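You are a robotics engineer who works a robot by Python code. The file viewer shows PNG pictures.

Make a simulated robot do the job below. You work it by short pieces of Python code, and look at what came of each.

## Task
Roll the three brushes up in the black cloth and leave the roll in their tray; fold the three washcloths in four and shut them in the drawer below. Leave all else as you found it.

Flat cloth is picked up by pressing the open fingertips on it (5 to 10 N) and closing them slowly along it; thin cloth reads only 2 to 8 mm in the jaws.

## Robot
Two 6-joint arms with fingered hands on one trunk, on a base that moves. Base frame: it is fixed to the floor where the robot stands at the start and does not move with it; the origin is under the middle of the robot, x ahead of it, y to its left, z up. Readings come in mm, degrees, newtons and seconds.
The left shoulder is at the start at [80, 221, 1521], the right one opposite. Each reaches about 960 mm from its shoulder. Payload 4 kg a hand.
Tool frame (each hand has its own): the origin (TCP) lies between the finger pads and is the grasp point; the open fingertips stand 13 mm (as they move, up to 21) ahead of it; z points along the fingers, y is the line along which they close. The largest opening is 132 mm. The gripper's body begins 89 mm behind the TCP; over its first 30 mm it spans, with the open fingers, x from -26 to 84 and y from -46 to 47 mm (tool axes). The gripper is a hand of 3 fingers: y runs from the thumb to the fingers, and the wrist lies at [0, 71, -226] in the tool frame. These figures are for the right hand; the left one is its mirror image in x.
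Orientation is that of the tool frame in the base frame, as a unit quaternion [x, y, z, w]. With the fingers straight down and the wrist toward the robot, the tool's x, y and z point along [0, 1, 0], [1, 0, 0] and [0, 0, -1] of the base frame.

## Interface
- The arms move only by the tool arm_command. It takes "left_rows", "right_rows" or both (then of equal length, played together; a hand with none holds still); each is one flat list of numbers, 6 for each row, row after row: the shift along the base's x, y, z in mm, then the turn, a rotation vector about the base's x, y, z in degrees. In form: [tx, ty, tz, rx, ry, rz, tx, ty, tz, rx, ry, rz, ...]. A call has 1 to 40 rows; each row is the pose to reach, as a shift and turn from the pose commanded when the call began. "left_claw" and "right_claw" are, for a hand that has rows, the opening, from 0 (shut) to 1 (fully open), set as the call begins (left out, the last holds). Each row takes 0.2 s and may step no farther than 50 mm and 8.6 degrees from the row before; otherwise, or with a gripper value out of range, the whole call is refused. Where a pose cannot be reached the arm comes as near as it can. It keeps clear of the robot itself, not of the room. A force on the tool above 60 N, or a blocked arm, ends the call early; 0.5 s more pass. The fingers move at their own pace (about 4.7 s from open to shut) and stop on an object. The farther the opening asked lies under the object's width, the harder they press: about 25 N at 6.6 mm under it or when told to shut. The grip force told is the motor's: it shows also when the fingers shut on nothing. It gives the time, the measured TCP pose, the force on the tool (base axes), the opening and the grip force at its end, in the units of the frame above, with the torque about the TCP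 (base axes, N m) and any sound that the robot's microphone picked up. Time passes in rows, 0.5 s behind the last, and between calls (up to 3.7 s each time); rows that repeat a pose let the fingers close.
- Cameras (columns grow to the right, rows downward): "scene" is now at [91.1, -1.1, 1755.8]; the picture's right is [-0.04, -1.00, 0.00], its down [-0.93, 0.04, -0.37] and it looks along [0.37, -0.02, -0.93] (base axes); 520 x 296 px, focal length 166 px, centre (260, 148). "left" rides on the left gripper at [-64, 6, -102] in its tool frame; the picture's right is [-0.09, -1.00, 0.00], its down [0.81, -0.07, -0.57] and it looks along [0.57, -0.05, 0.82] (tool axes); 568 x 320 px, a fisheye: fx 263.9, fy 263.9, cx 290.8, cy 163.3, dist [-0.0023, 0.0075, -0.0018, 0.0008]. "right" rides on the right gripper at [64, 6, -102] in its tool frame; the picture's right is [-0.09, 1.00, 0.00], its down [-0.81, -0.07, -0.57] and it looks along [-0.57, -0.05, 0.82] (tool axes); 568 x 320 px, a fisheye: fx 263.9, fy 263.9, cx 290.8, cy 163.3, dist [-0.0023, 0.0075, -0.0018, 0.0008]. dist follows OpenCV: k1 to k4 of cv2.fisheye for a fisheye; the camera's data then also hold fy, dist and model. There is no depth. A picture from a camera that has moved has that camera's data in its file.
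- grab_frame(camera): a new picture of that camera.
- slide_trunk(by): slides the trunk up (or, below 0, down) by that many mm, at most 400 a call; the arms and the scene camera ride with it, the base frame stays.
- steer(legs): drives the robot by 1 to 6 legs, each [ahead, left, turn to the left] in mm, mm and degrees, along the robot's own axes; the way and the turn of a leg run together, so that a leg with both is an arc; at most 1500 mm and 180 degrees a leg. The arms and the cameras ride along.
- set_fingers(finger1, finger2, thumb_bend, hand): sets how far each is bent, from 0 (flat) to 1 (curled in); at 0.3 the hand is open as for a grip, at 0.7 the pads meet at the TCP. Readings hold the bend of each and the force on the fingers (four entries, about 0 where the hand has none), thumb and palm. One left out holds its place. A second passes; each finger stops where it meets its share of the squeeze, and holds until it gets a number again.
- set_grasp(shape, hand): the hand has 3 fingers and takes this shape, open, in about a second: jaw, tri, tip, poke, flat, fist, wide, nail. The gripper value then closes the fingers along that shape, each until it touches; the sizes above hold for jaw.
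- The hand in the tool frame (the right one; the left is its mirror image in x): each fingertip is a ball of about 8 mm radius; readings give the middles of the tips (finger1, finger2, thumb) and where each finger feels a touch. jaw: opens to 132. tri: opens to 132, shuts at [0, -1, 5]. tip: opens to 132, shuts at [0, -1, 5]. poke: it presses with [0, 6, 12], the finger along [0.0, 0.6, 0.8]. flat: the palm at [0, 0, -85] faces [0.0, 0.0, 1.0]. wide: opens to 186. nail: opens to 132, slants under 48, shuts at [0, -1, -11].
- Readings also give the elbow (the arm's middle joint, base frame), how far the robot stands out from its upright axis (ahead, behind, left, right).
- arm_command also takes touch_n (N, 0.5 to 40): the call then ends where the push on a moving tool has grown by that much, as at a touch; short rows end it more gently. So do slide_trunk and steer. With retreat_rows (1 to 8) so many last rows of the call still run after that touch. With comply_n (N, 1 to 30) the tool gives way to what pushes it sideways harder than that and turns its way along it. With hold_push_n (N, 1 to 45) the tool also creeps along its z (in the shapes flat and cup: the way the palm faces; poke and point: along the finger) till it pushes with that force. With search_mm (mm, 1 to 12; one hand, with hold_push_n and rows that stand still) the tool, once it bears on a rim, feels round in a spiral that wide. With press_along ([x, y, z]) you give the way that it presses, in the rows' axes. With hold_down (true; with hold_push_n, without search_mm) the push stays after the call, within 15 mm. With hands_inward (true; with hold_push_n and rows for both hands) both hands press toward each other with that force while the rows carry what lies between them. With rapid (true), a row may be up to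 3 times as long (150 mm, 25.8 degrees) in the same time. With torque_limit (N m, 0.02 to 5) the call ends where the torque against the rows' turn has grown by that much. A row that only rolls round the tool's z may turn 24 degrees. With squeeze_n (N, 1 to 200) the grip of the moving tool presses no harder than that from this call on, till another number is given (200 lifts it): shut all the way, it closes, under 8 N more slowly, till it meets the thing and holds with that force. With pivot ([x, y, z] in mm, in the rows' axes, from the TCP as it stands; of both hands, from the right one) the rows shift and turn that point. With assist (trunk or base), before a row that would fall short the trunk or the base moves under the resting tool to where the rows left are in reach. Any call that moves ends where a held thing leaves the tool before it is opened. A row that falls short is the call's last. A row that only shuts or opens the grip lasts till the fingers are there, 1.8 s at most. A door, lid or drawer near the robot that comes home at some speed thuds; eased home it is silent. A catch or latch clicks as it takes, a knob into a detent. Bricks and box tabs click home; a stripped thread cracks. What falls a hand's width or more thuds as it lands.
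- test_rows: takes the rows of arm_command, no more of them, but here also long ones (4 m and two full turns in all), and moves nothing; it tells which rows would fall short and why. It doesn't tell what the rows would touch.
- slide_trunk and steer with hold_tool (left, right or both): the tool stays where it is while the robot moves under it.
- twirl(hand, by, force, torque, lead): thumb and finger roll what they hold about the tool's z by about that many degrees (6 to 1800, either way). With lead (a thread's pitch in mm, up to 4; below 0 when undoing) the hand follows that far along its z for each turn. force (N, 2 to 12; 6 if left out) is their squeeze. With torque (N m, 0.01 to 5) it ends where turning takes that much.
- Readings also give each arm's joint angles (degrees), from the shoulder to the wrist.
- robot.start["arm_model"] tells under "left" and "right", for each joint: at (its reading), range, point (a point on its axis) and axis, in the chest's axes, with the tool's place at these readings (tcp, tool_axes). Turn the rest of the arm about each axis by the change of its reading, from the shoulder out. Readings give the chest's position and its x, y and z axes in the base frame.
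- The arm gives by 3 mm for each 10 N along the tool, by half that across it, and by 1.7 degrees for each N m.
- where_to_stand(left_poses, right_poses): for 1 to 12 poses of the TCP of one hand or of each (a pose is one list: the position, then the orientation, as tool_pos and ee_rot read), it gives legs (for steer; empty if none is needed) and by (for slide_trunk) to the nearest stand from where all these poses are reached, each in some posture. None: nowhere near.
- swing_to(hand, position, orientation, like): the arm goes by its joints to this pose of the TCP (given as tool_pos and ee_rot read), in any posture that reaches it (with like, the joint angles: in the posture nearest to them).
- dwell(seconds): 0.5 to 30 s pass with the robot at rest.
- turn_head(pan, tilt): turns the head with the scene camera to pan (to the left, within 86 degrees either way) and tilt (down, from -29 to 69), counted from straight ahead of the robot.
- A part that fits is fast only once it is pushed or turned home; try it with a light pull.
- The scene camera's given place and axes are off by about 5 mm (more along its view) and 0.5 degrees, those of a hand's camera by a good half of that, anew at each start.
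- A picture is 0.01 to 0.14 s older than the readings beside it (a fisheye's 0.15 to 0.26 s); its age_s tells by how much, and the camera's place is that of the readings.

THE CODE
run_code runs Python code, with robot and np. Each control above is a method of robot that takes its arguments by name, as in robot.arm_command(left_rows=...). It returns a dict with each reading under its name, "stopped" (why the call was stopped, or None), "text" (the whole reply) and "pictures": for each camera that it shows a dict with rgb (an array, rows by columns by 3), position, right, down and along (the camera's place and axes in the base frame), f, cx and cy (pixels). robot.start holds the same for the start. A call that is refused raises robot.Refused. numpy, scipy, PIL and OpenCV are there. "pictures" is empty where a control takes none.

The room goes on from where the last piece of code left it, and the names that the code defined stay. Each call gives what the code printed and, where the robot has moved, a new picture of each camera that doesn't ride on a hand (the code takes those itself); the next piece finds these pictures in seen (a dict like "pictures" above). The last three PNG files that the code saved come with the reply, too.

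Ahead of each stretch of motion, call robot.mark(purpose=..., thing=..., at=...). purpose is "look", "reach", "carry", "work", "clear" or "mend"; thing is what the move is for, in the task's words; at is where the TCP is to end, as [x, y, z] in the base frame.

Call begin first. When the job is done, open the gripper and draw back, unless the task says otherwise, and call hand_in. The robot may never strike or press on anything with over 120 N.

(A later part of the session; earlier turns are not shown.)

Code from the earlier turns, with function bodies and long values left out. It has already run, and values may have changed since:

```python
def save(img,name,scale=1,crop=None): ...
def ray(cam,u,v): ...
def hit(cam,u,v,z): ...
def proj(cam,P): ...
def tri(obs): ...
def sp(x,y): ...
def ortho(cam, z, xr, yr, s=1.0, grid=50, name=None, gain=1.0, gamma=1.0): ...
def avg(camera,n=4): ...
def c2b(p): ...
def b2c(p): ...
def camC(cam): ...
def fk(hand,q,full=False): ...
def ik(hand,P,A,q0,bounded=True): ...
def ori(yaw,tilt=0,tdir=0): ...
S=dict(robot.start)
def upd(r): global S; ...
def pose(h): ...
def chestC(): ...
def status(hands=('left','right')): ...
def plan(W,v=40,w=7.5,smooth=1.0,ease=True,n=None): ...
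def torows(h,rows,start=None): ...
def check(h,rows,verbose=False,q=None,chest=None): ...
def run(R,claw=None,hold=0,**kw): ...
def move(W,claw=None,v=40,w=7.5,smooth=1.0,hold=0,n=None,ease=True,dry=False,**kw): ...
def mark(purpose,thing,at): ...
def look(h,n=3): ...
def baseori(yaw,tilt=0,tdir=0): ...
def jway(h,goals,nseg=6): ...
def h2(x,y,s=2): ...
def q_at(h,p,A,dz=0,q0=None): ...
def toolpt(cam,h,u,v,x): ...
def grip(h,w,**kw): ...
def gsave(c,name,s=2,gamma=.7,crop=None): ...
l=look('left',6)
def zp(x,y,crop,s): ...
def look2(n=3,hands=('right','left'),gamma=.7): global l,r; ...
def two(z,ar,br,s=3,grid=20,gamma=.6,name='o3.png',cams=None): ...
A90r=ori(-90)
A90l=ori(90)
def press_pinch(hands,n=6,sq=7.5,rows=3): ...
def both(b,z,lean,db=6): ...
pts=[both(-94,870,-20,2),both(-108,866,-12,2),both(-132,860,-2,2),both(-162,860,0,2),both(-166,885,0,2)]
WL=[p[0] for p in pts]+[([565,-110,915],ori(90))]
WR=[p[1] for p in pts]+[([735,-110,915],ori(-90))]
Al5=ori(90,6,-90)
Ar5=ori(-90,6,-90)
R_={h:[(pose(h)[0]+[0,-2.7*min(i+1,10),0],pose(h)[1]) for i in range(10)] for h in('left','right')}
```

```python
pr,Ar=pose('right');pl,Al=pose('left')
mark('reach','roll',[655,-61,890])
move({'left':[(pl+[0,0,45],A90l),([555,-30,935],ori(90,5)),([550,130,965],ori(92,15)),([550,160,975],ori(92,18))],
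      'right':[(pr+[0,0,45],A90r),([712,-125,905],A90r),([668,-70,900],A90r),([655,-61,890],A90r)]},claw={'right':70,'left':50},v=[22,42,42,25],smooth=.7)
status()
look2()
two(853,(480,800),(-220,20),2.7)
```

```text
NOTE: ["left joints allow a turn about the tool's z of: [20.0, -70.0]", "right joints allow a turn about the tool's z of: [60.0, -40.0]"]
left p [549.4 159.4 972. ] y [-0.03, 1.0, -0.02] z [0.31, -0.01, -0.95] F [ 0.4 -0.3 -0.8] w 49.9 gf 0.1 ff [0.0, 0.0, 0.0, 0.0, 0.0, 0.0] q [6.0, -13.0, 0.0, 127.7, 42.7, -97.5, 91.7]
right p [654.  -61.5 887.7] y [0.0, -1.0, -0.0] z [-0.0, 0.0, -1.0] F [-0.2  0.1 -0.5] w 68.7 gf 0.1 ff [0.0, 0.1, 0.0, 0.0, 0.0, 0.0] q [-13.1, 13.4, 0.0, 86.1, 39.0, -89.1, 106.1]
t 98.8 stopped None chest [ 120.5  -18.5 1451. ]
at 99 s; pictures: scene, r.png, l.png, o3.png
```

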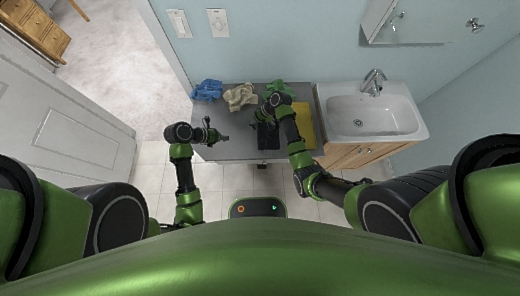

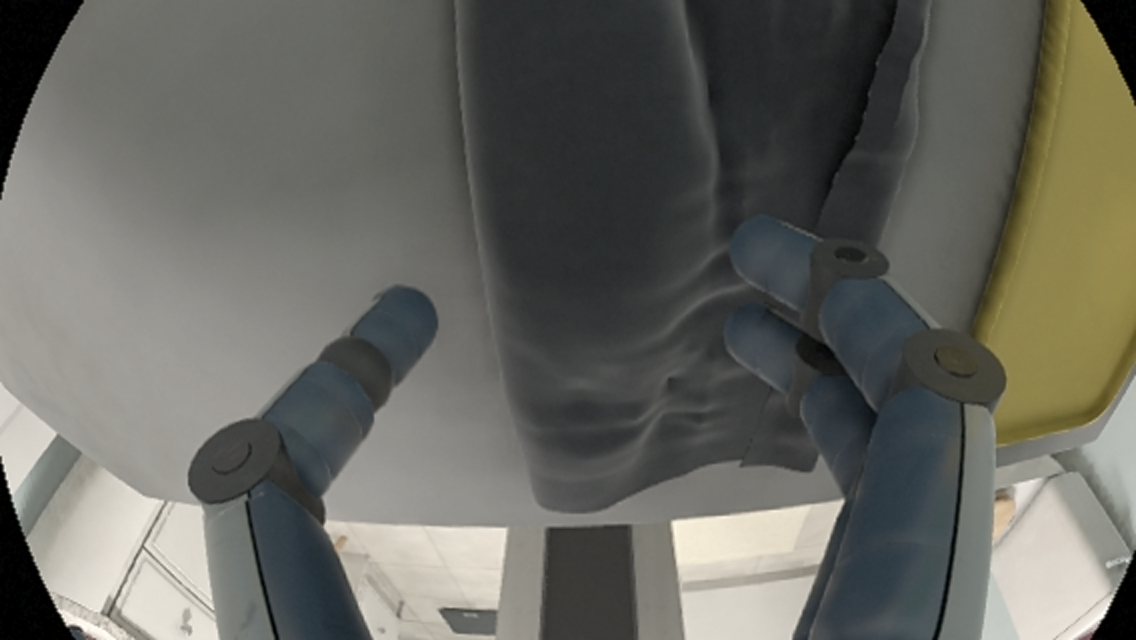

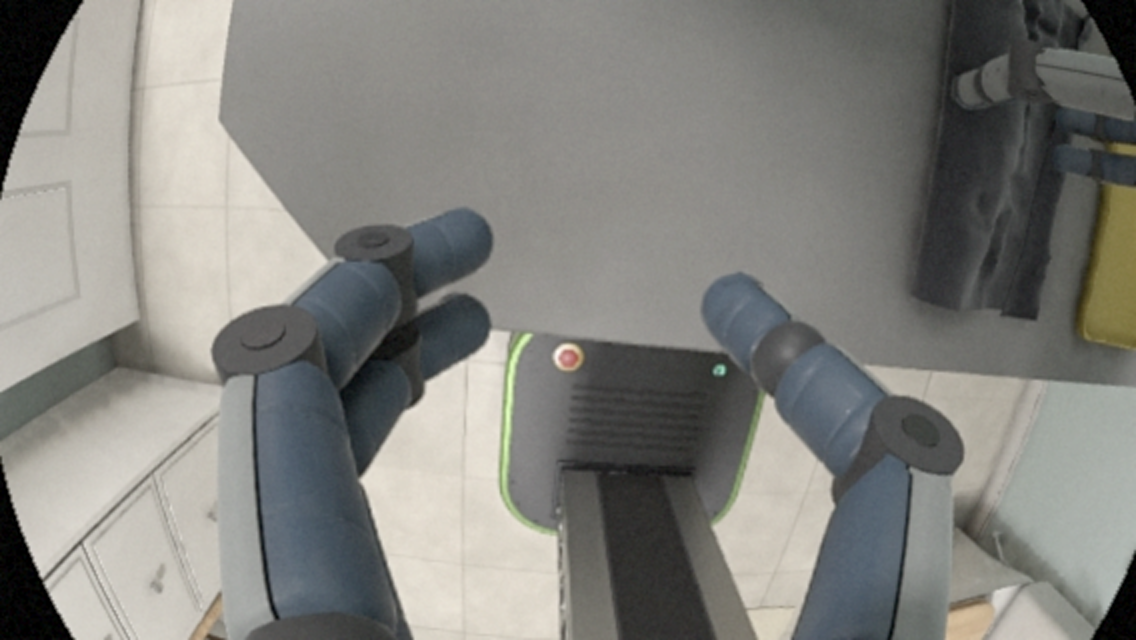

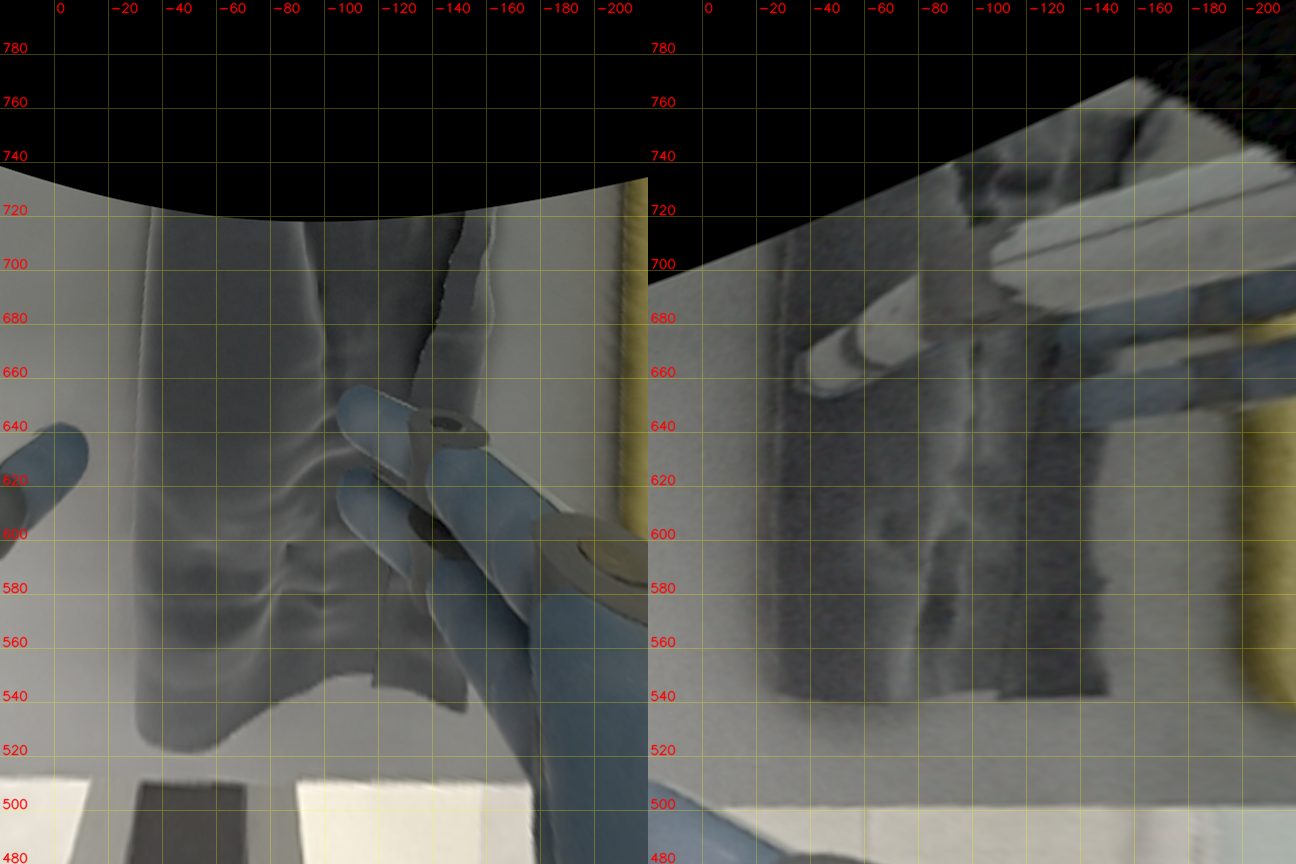

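```python
mark('reach','roll',[655,-62,855.5])
move({'right':[([655,-63,865],A90r),([655,-62,855.5],A90r)]},v=[14,7],ease=False,smooth=.3)
grip('right',0,squeeze_n=9)
status(['right']); print(S['right_fingertips'])
look2()
```

```text
NOTE: ["right joints allow a turn about the tool's z of: [60.0, -60.0]"]
NOTE: ['left_mean force: [0.77, -0.57, -0.69]', 'right_mean force: [0.06, -0.58, 1.34]', 'right_touch: [-, -, [-0.9, -41.3, 3.7]]', "right joints allow a turn about the tool's z of: [60.0, -60.0]"]
right p [655.  -61.9 855.9] y [-0.01, -1.0, -0.0] z [0.0, 0.0, -1.0] F [ 0.3 -1.1  2.7] w 39.4 gf 9.1 ff [0.1, 0.1, 0.1, 0.0, 2.9, 0.1] q [-13.1, 13.1, 0.0, 81.2, 39.0, -84.4, 102.8]
t 104.2 stopped None chest [ 120.1  -18.5 1451. ]
[[12.0, 10.0, 5.5], [-11.7, 9.4, 5.8], [0.3, -47.6, 4.1]]
at 104 s; pictures: scene, r.png, l.png
```

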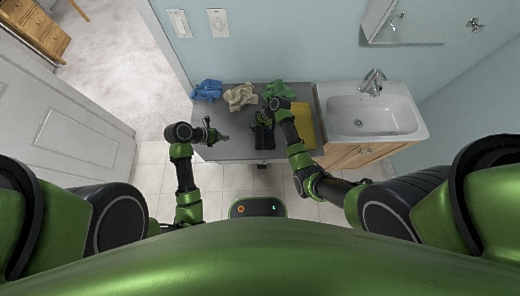

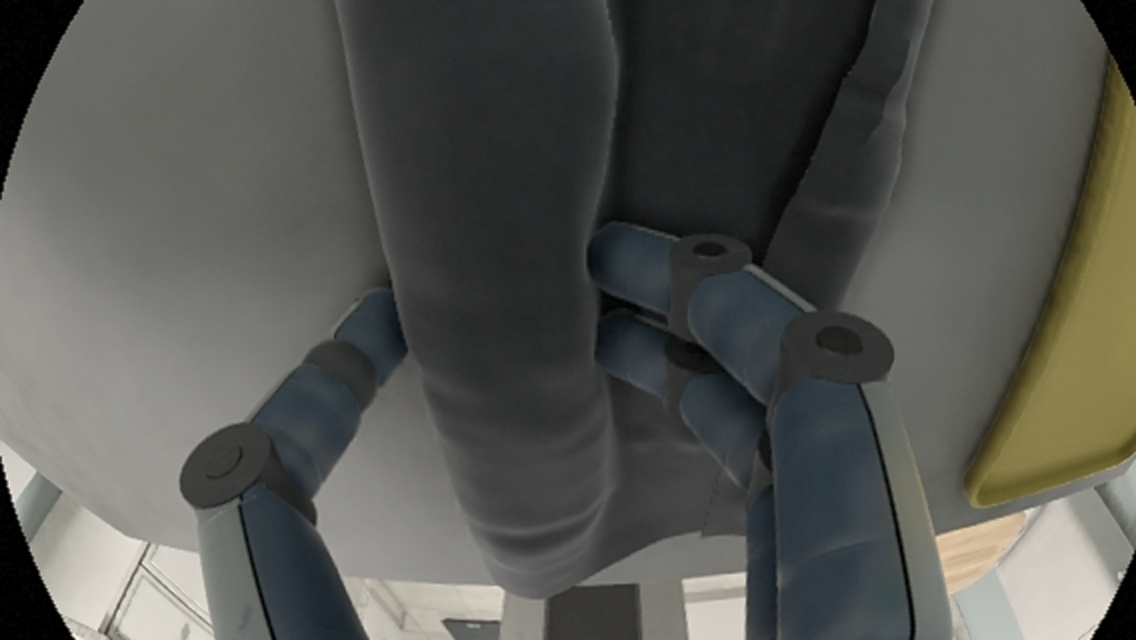

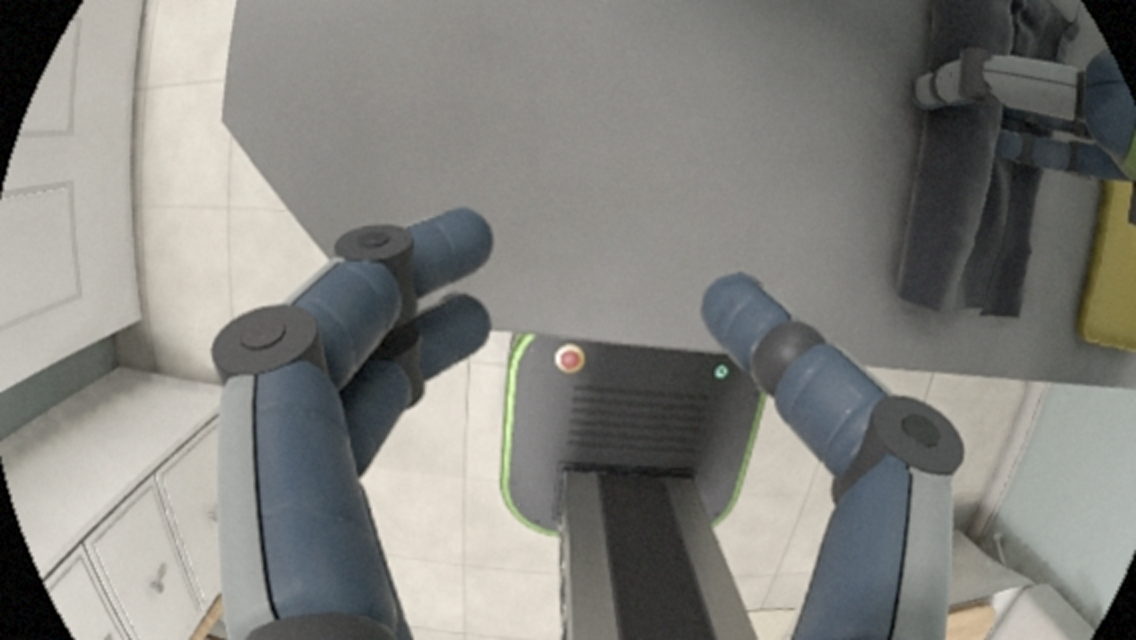

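```python
mark('carry','roll',[690,-318,860])
move({'right':[([656,-64,880],A90r),([668,-100,935],A90r)]},v=[10,16],smooth=.7)
status(['right']); print(S['right_fingertips'])
look2()
gsave(l,'lz.png',5,.6,(400,0,568,200))
```

```text
STOPPED: stopped in row 6 (right hand): the held thing left the tool; the commanded pose is now the measured one
NOTE: ["right joints allow a turn about the tool's z of: [60.0, -40.0]", 'stopped in row 6 (right hand): the held thing left the tool; the commanded pose is now the measured one']
right p [661.6 -80.4 903.2] y [0.0, -1.0, 0.0] z [-0.0, -0.0, -1.0] F [-0.2 -0.2 -0.7] w 13.6 gf 0.0 ff [0.0, 0.0, 0.0, 0.1, 0.1, 0.1] q [-10.8, 14.2, 0.0, 87.7, 39.1, -92.5, 105.9]
t 105.7 stopped stopped in row 6 (right hand): the held thing left the tool; the commanded pose is now the measured one chest [ 120.7  -18.6 1451. ]
[[12.0, 1.4, 4.6], [-12.0, 1.3, 5.0], [0.1, -28.6, 3.4]]
at 106 s; pictures: scene, r.png, l.png, lz.png
```

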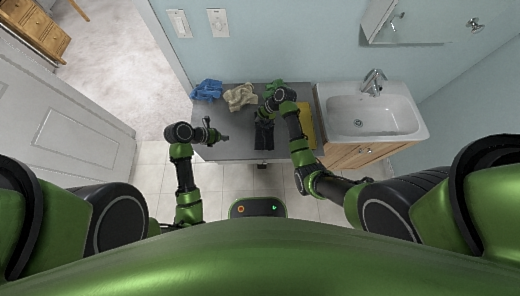

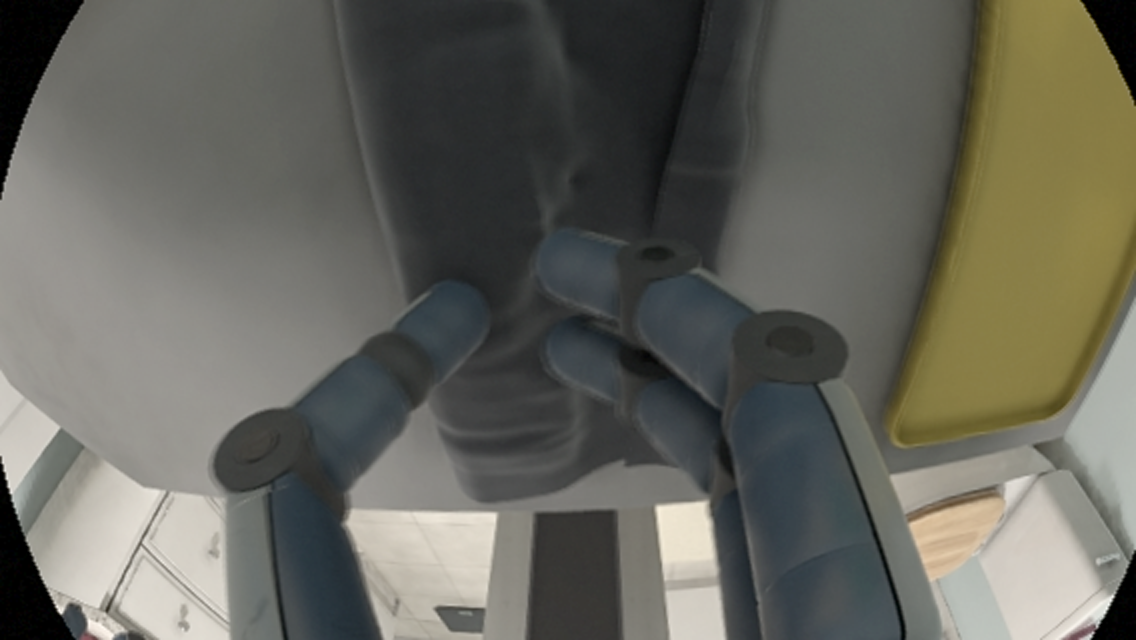

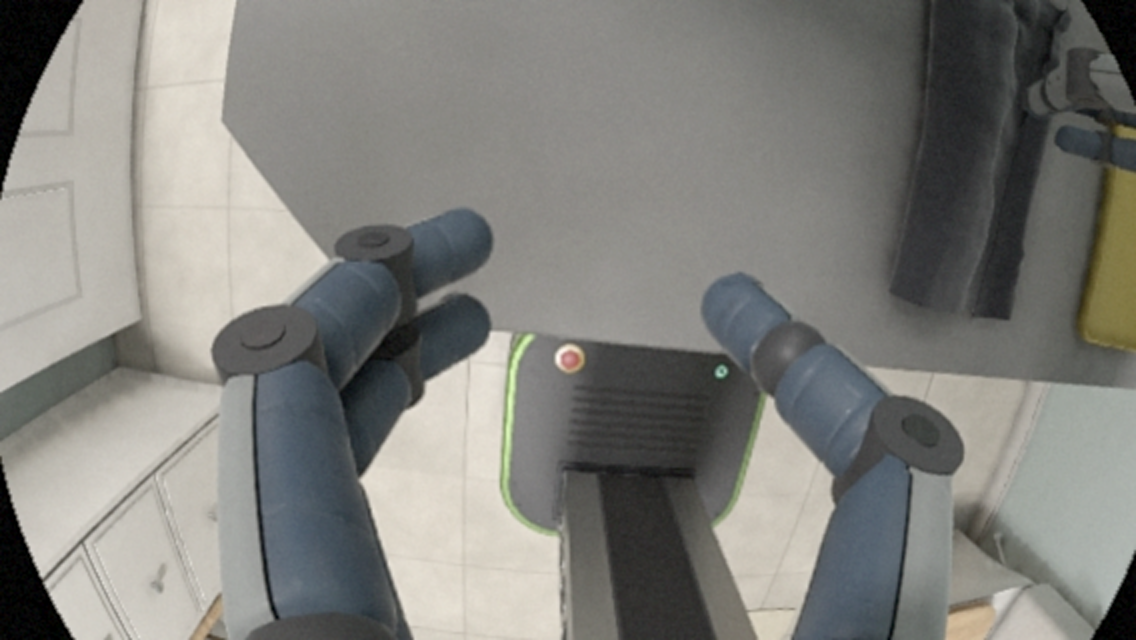

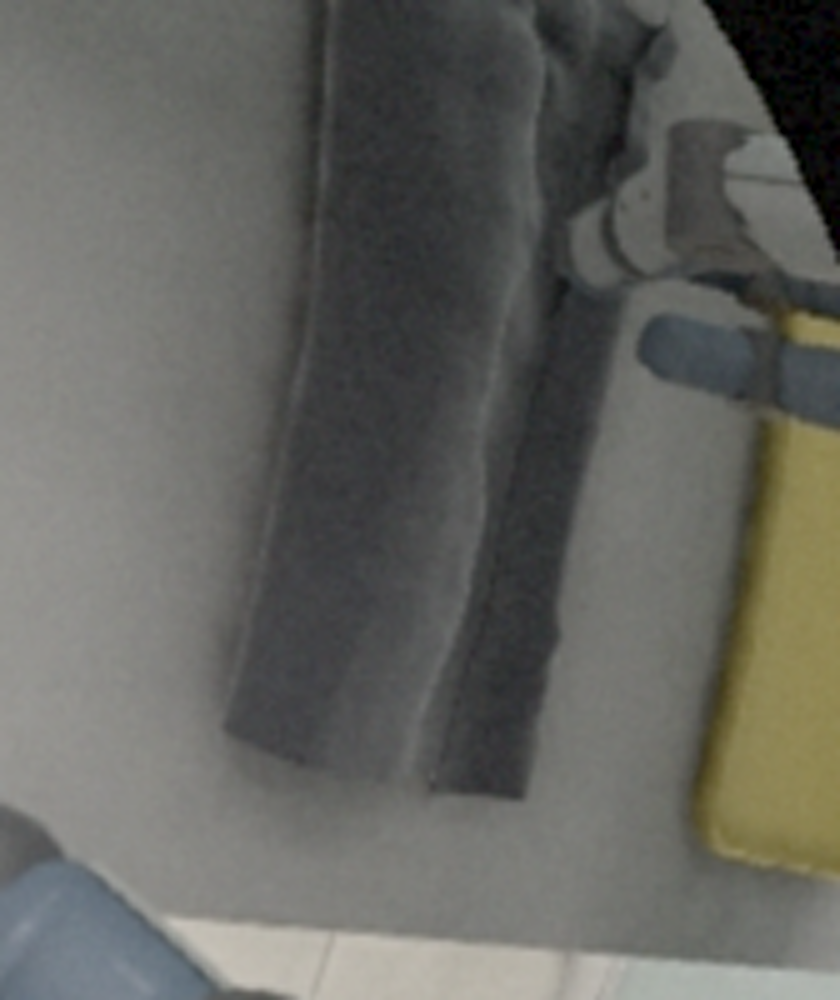

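```python
two(853,(480,800),(-200,40),2.7,name='o0.png')
mark('mend','roll',[757,-48,890])
move({'left':[([550,40,940],ori(91,8)),([552,-35,912],A90l),([553,-42,892],A90l)],
      'right':[([720,-62,912],A90r),([752,-50,905],A90r),([757,-48,892],A90r)]},claw={'right':66,'left':66},v=[32,22,12],smooth=.7)
status()
look2()
two(853,(480,800),(-200,40),2.7)
```

```text
NOTE: ["left joints allow a turn about the tool's z of: [50.0, -50.0]", "right joints allow a turn about the tool's z of: [60.0, -60.0]"]
left p [553.3 -42.3 892.1] y [0.0, 1.0, 0.0] z [0.0, 0.0, -1.0] F [-0.3 -0.1 -0.4] w 65.8 gf 0.0 ff [0.0, 0.1, 0.0, 0.0, 0.0, 0.0] q [-26.4, 2.1, 0.0, 101.1, 35.2, -84.1, 118.6]
right p [756.6 -48.1 891.9] y [0.0, -1.0, -0.0] z [0.0, 0.0, -1.0] F [-0.2 -0.   0. ] w 65.5 gf 0.0 ff [0.0, 0.0, 0.0, 0.0, 0.0, 0.1] q [-12.1, 31.0, 0.0, 60.3, 39.4, -83.2, 99.9]
t 109.1 stopped None chest [ 121.7  -18.8 1451. ]
at 109 s; pictures: scene, r.png, l.png, o3.png
```

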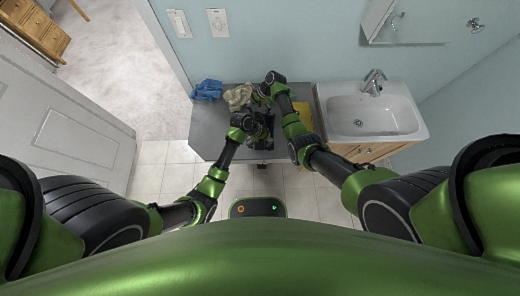

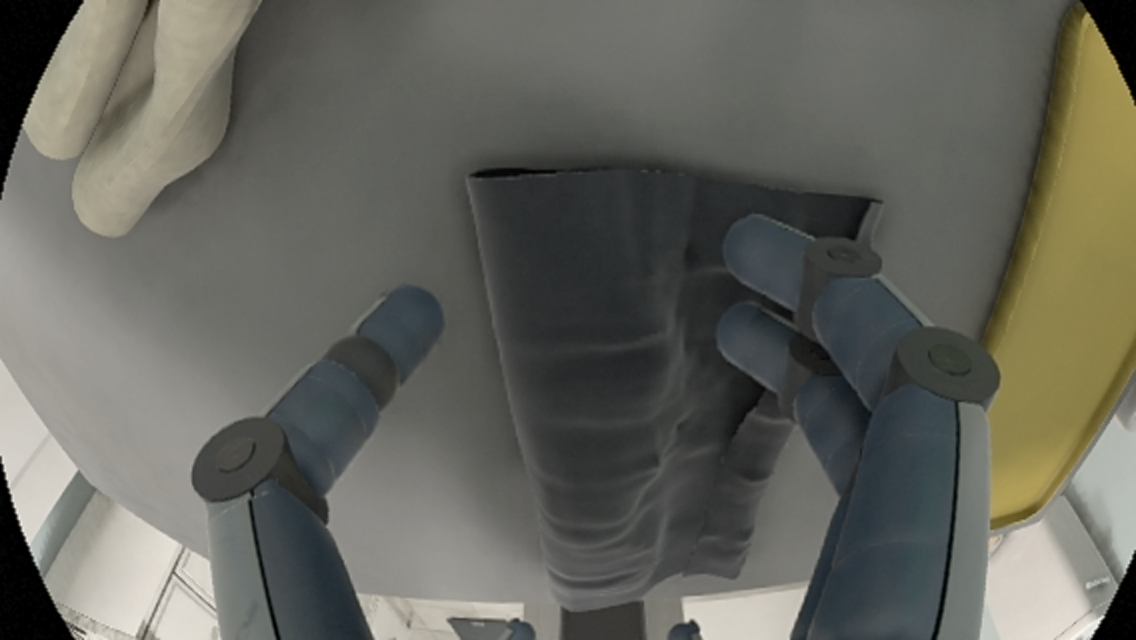

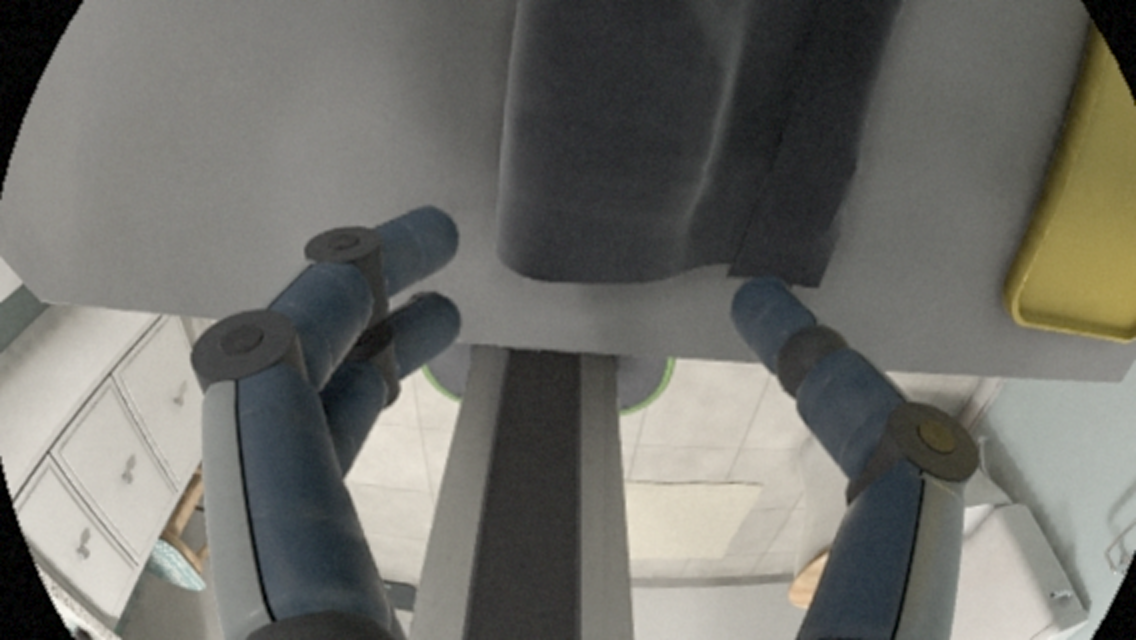

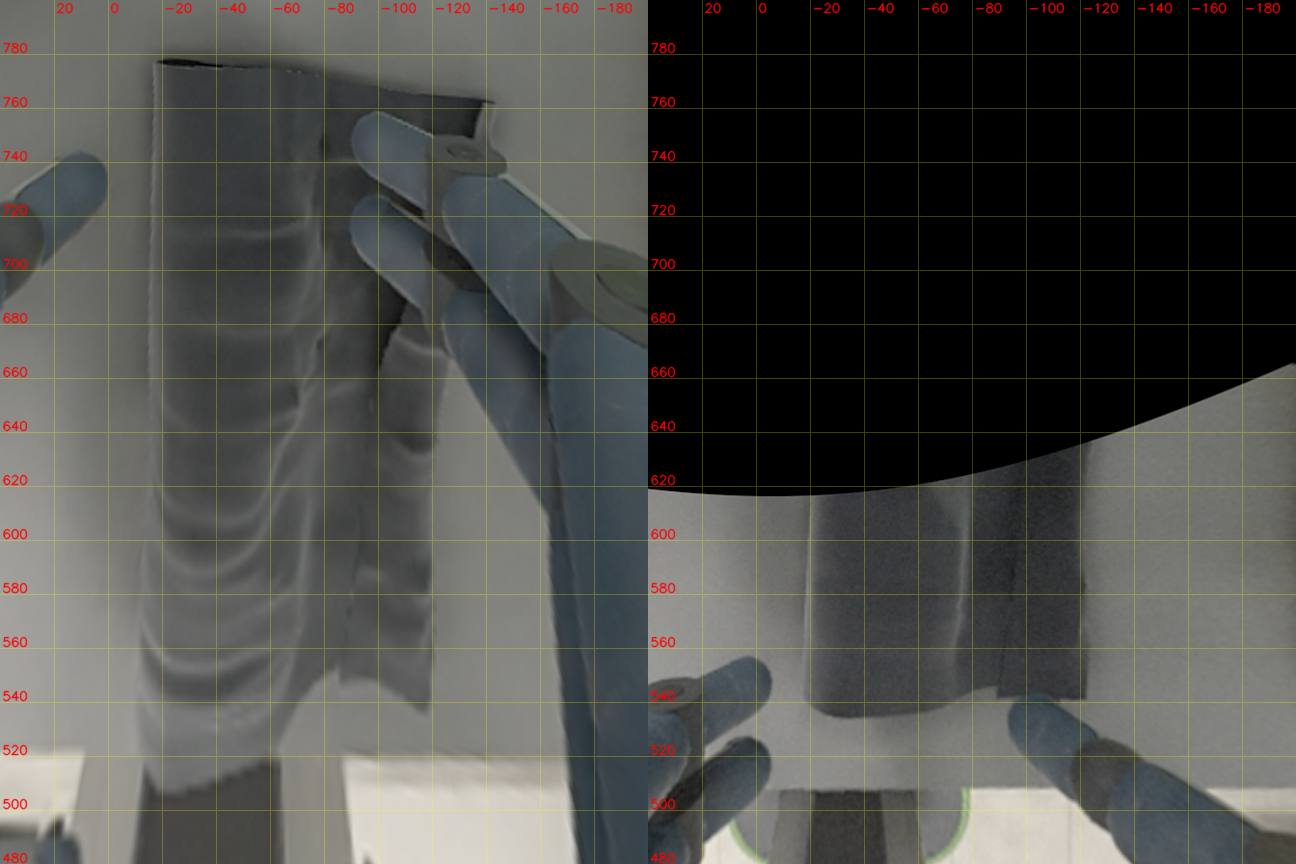

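```python
mark('reach','roll',[757,-46,854])
move({'left':[([555,-46,875],A90l),([555,-46.5,857],A90l)],'right':[([757,-46,875],A90r),([757,-46,857],A90r)]},v=[16,10],smooth=.5)
run({h:[pose(h)]*3 for h in('left','right')},hold_push_n=5)
pl,Al=pose('left');pr,Ar=pose('right')
run({'left':[(pl+[min(3,max(0,i-4)*.6),0,0],Al) for i in range(12)],'right':[(pr-[min(3,max(0,i-4)*.6),0,0],Ar) for i in range(12)]},claw={'left':0,'right':0},hold_push_n=5,squeeze_n=14)
status(); print(S['left_fingertips'],S['right_fingertips'])
look2()
```

```text
NOTE: ["left joints allow a turn about the tool's z of: [60.0, -50.0]", "right joints allow a turn about the tool's z of: [60.0, -40.0]"]
NOTE: ['left_mean force: [-0.31, 0.17, 3.46]', 'left_touch: [[-9.7, 41.8, 13.9], [13.1, 42.1, 13.6], -]', 'right_mean force: [0.27, -0.44, 2.46]', 'right_touch: [-, -, [-1.0, -46.1, 14.2]]', "left joints allow a turn about the tool's z of: [60.0, -50.0]", "right joints allow a turn about the tool's z of: [60.0, -30.0]"]
NOTE: ['left_mean force: [-2.44, 0.03, 5.83]', 'left_touch: [[-10.9, 1.9, 15.0], -, -]', 'right_mean force: [0.92, 0.15, 4.74]', 'right_touch: [-, -, [-0.8, -8.1, 14.7]]', "left joints allow a turn about the tool's z of: [60.0, -50.0]", "right joints allow a turn about the tool's z of: [60.0, -40.0]"]
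left p [556.9 -46.5 854.9] y [-0.0, 1.0, 0.0] z [0.0, 0.0, -1.0] F [-2.1  0.5  5.2] w 0.0 gf 14.0 ff [3.6, 0.0, 0.0, 0.0, 0.1, 0.0] q [-26.6, 2.6, 0.0, 94.2, 35.8, -78.7, 115.0]
right p [755.7 -46.  855.2] y [-0.0, -1.0, 0.0] z [0.0, -0.0, -1.0] F [ 0.7 -0.1  5.3] w 0.0 gf 13.8 ff [0.0, 0.0, 0.0, 0.0, 2.2, 0.0] q [-12.5, 32.3, 0.0, 52.0, 39.7, -77.2, 96.1]
t 117.5 stopped None chest [ 120.2  -18.6 1451. ]
[[-12.0, 2.8, 5.9], [12.2, -3.5, 4.5], [0.4, -8.7, 2.8]] [[12.4, 3.4, 5.7], [-12.3, 5.5, 6.0], [-0.6, -6.9, 5.3]]
at 118 s; pictures: scene, r.png, l.png
```

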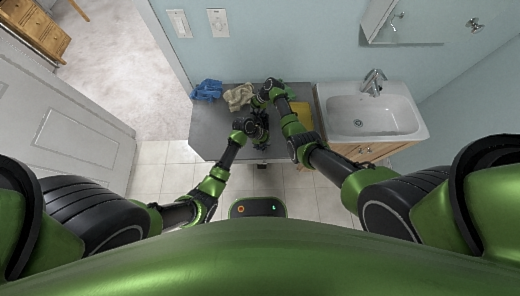

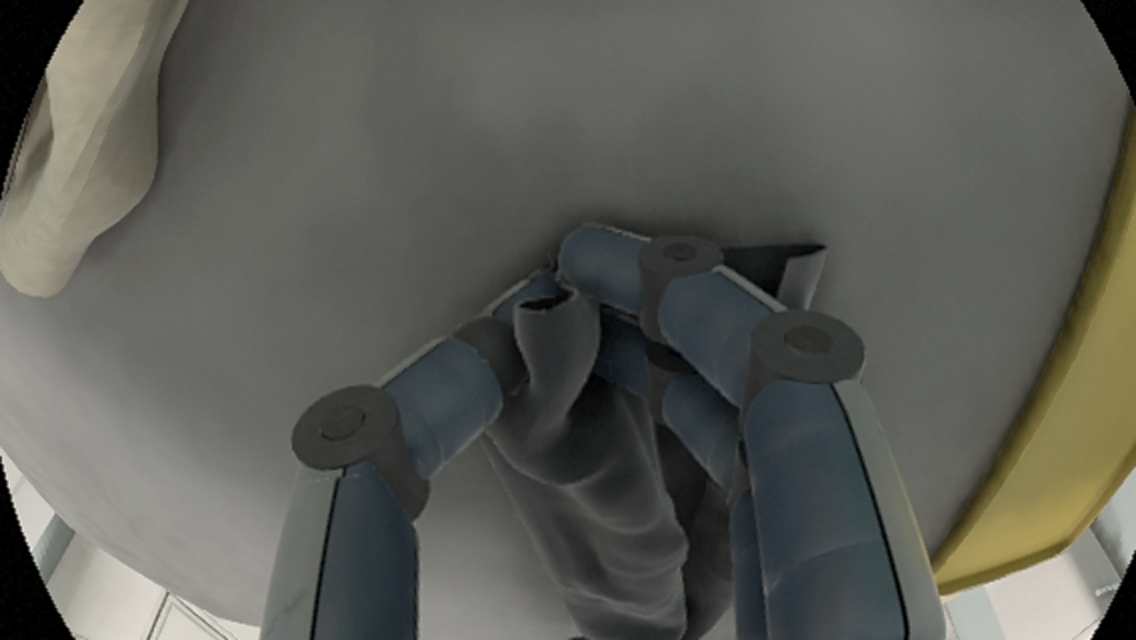

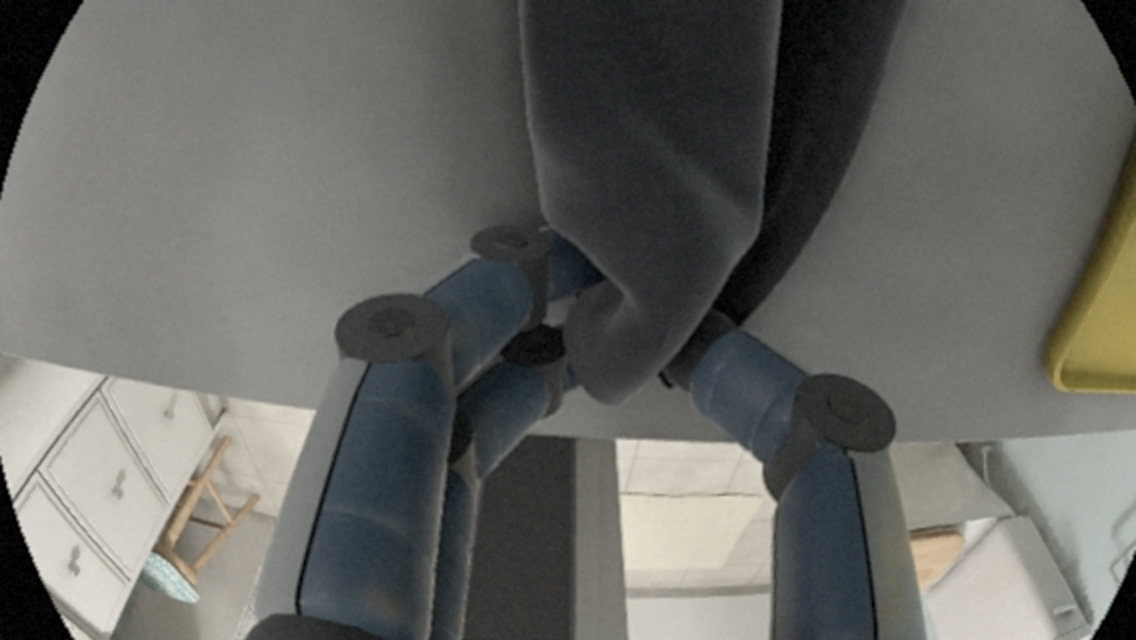

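```python
mark('carry','roll',[790,-295,865])
move({'left':[([558,-47,872],A90l),([559,-52,895],A90l)],'right':[([755,-46.5,872],A90r),([754,-52,895],A90r)]},v=[6,9],smooth=.6)
status(); print(S['left_fingertips'],S['right_fingertips'])
look2()
```

```text
NOTE: ["left joints allow a turn about the tool's z of: [50.0, -40.0]", "right joints allow a turn about the tool's z of: [60.0, -70.0]"]
left p [559.6 -52.1 893.1] y [-0.0, 1.0, -0.01] z [-0.0, -0.01, -1.0] F [-0.7  0.8 -1. ] w 0.0 gf 13.7 ff [0.0, 0.0, 0.0, 0.0, 0.1, 0.0] q [-26.9, 3.5, 0.0, 99.5, 35.5, -83.5, 118.9]
right p [752.6 -52.2 892. ] y [0.0, -1.0, -0.0] z [0.0, 0.0, -1.0] F [-0.6 -0.8 -0.9] w 0.0 gf 13.3 ff [0.1, 0.0, 0.0, 0.0, 0.0, 0.0] q [-11.8, 30.1, 0.0, 61.8, 39.4, -83.9, 100.1]
t 119.3 stopped None chest [ 121.8  -18.9 1451. ]
[[-12.0, 2.8, 5.9], [12.2, -3.5, 4.5], [0.4, -8.7, 2.8]] [[12.4, 3.4, 5.7], [-12.3, 5.5, 6.0], [-0.6, -6.9, 5.3]]
at 119 s; pictures: scene, r.png, l.png
```

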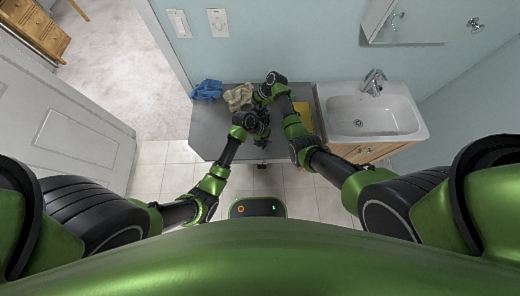

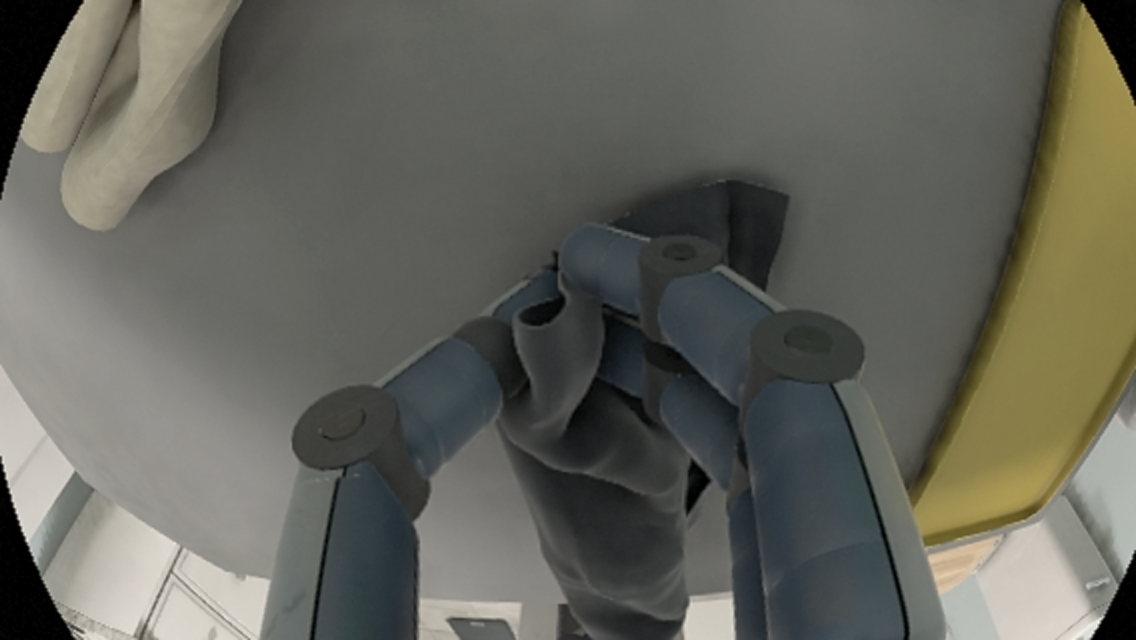

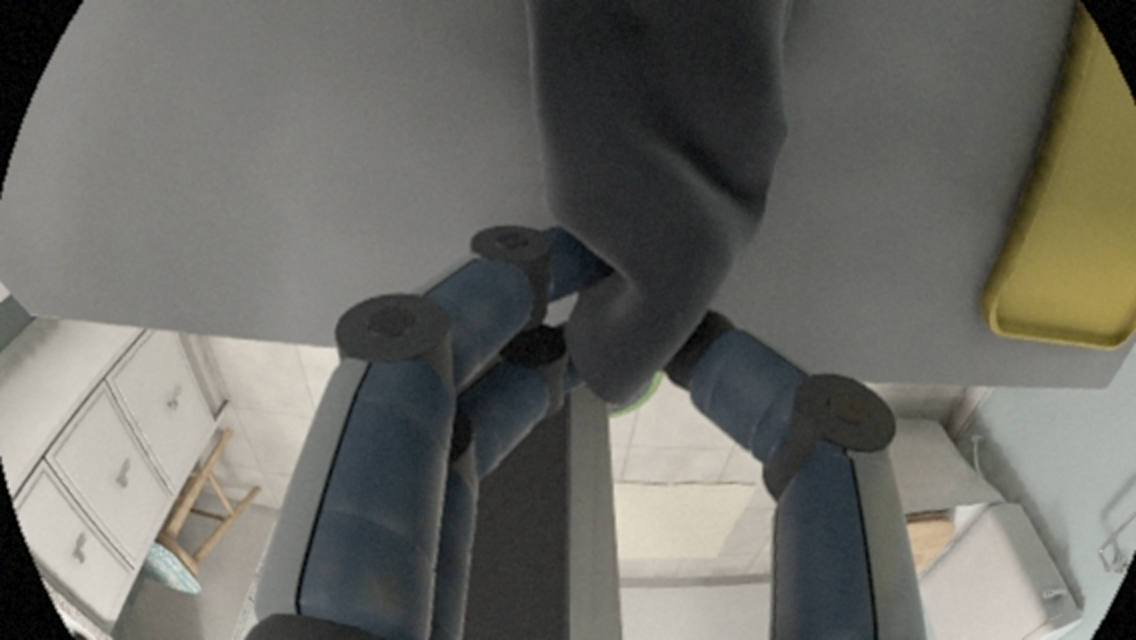

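```python
def rp(da,b,z): return ([559.5+da,b,z],A90l),([752.5+da,b,z],A90r)
pts=[rp(8,-80,918),rp(25,-150,900),rp(34,-205,889),rp(36,-255,884),rp(36,-285,871),rp(36,-298,863)]
R_=move({'left':[p[0] for p in pts],'right':[p[1] for p in pts]},v=[14,20,20,16,10,7],dry=True)
```

```text
IK left 0.0 [-47.3  35.6   0.   47.5  31.9 -55.8 125.4] 19
IK right 0.0 [ 12.4  41.1   0.   37.7  38.9 -89.1  73.4] 19
every row is in reach
left fingertips at the last pose, as now bent (base frame): [[669.0, -87.0, 857.0], [649.0, -100.0, 859.0], [662.0, -102.0, 860.0]]
right fingertips at the last pose, as now bent (base frame): [[855.0, -32.0, 857.0], [832.0, -41.0, 857.0], [840.0, -26.0, 858.0]]
at 119 s; pictures: scene
```

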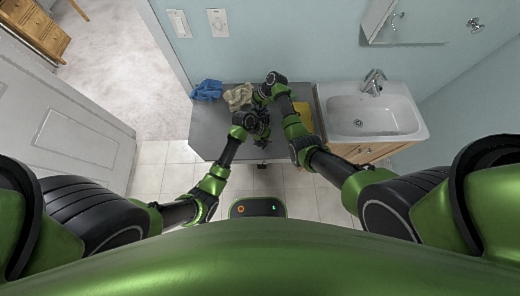

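```python
run(R_)
status(); print(S['left_fingertips'],S['right_fingertips'])
look2()
```

```text
NOTE: ["left joints allow a turn about the tool's z of: [30.0, -30.0]", "right joints allow a turn about the tool's z of: [20.0, -10.0]"]
left p [ 595.5 -297.7  863.5] y [-0.0, 1.0, 0.0] z [-0.0, 0.0, -1.0] F [0.5 0.3 0. ] w 0.0 gf 14.2 ff [0.0, 0.0, 0.1, 0.0, 0.0, 0.1] q [-47.4, 35.1, 0.0, 48.7, 31.4, -56.4, 126.0]
right p [ 789.3 -298.6  863.1] y [-0.0, -1.0, 0.01] z [-0.0, -0.01, -1.0] F [-0.   0.2  1.1] w 0.0 gf 14.0 ff [0.0, 0.1, 0.0, 0.0, 0.0, 0.0] q [12.3, 40.4, 0.0, 39.3, 38.6, -89.6, 74.2]
t 124.2 stopped None chest [ 122.4  -20.9 1451. ]
[[-12.0, 2.8, 5.9], [12.2, -3.5, 4.5], [0.4, -8.7, 2.8]] [[12.4, 3.4, 5.7], [-12.3, 5.5, 6.0], [-0.6, -6.9, 5.3]]
at 125 s; pictures: scene, r.png, l.png
```

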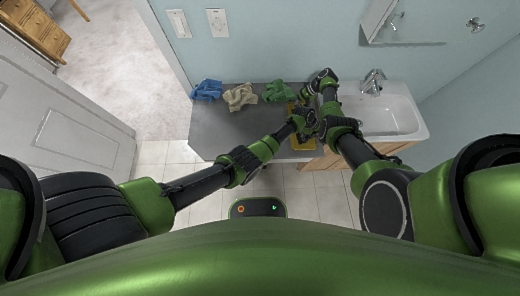

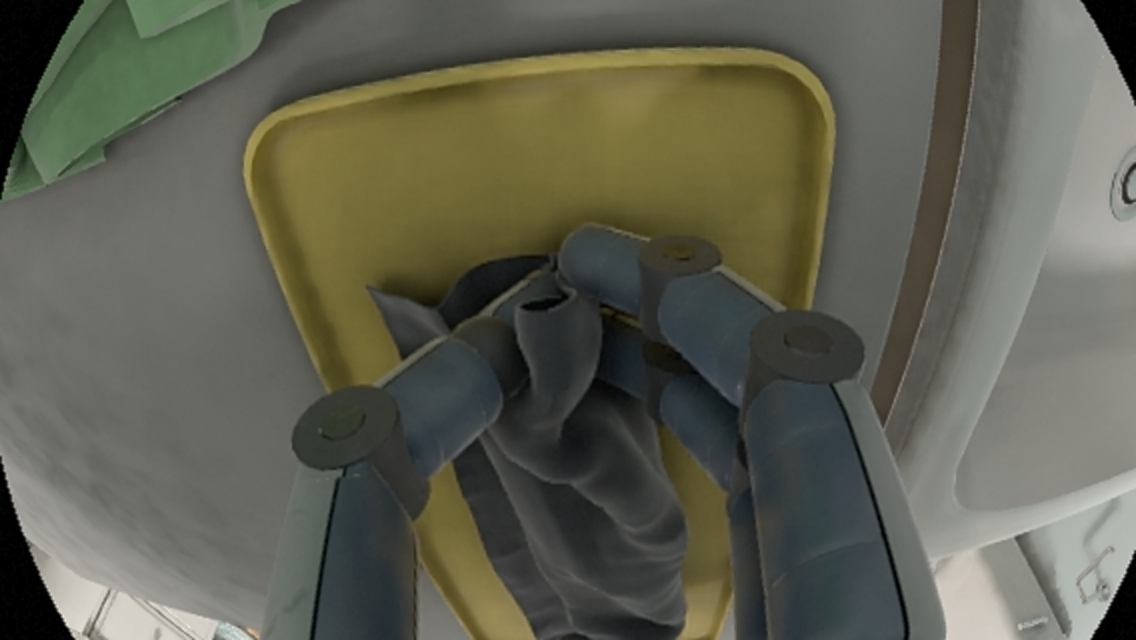

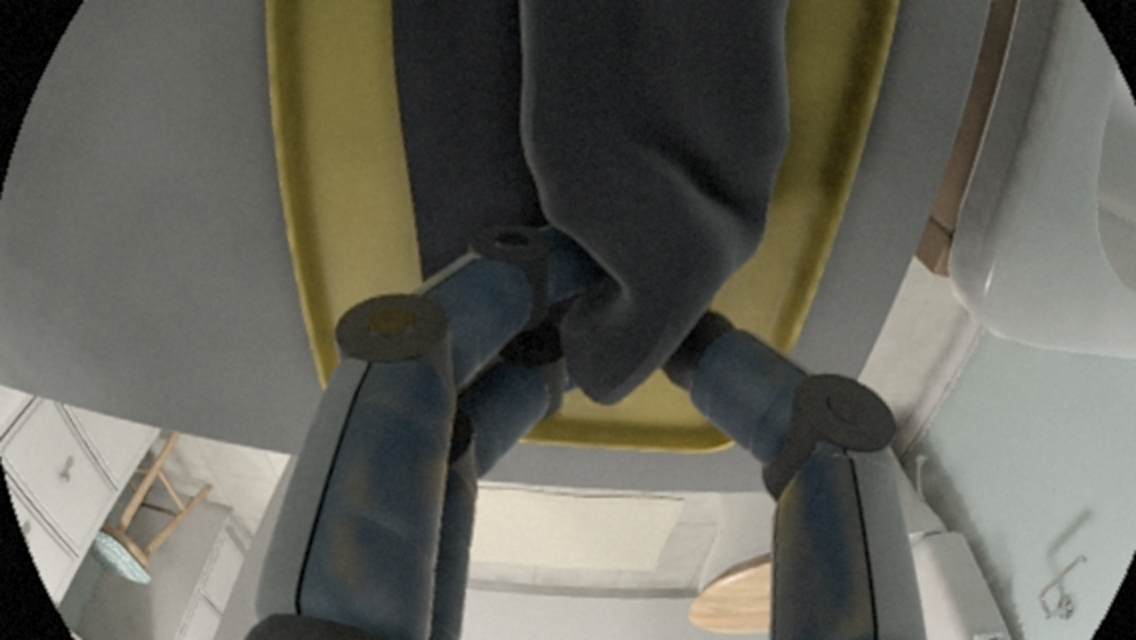

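```python
pl,Al=pose('left');pr,Ar=pose('right')
mark('clear','roll',[760,-300,925])
run({'left':[(pl+[0,0,z],Al) for z in(-1,-2,-2,-2,-2,-1,2,10,24,40)],'right':[(pr+[0,0,z],Ar) for z in(-1,-2,-2,-2,-2,-1,2,10,24,40)]},claw={'left':48,'right':48})
move({'left':[([590,-285,925],A90l),([600,-150,950],ori(90,8))],'right':[([785,-298,925],A90r),([770,-300,935],A90r)]},v=[25,40])
status()
look2()
two(858,(520,860),(-380,-200),3)
```

```text
NOTE: ['left hand out of reach, approached as far as the arm can: row 10 (row 10: the arm would meet the other arm; short by 6.0 mm and 0.0 degrees)', "left joints allow a turn about the tool's z of: [20.0, 0.0]", "right joints allow a turn about the tool's z of: [0.0, -40.0]"]
NOTE: ["left joints allow a turn about the tool's z of: [60.0, -40.0]", "right joints allow a turn about the tool's z of: [90.0, -20.0]"]
left p [ 599.6 -149.9  950.3] y [0.0, 1.0, -0.0] z [0.14, -0.0, -0.99] F [ 0.4 -0.  -0.1] w 47.8 gf 0.0 ff [0.0, 0.0, 0.1, 0.0, 0.0, 0.0] q [-37.3, 13.8, 0.0, 95.8, 27.3, -78.6, 126.2]
right p [ 769.5 -299.4  934.4] y [0.0, -1.0, -0.0] z [-0.0, 0.0, -1.0] F [ 0.7 -0.1 -0.3] w 48.4 gf 0.1 ff [0.1, 0.1, 0.0, 0.1, 0.0, 0.0] q [13.0, 33.7, 0.0, 62.9, 40.4, -103.6, 84.1]
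t 129.8 stopped None chest [ 122.   -20.2 1451. ]
at 130 s; pictures: scene, r.png, l.png, o3.png
```

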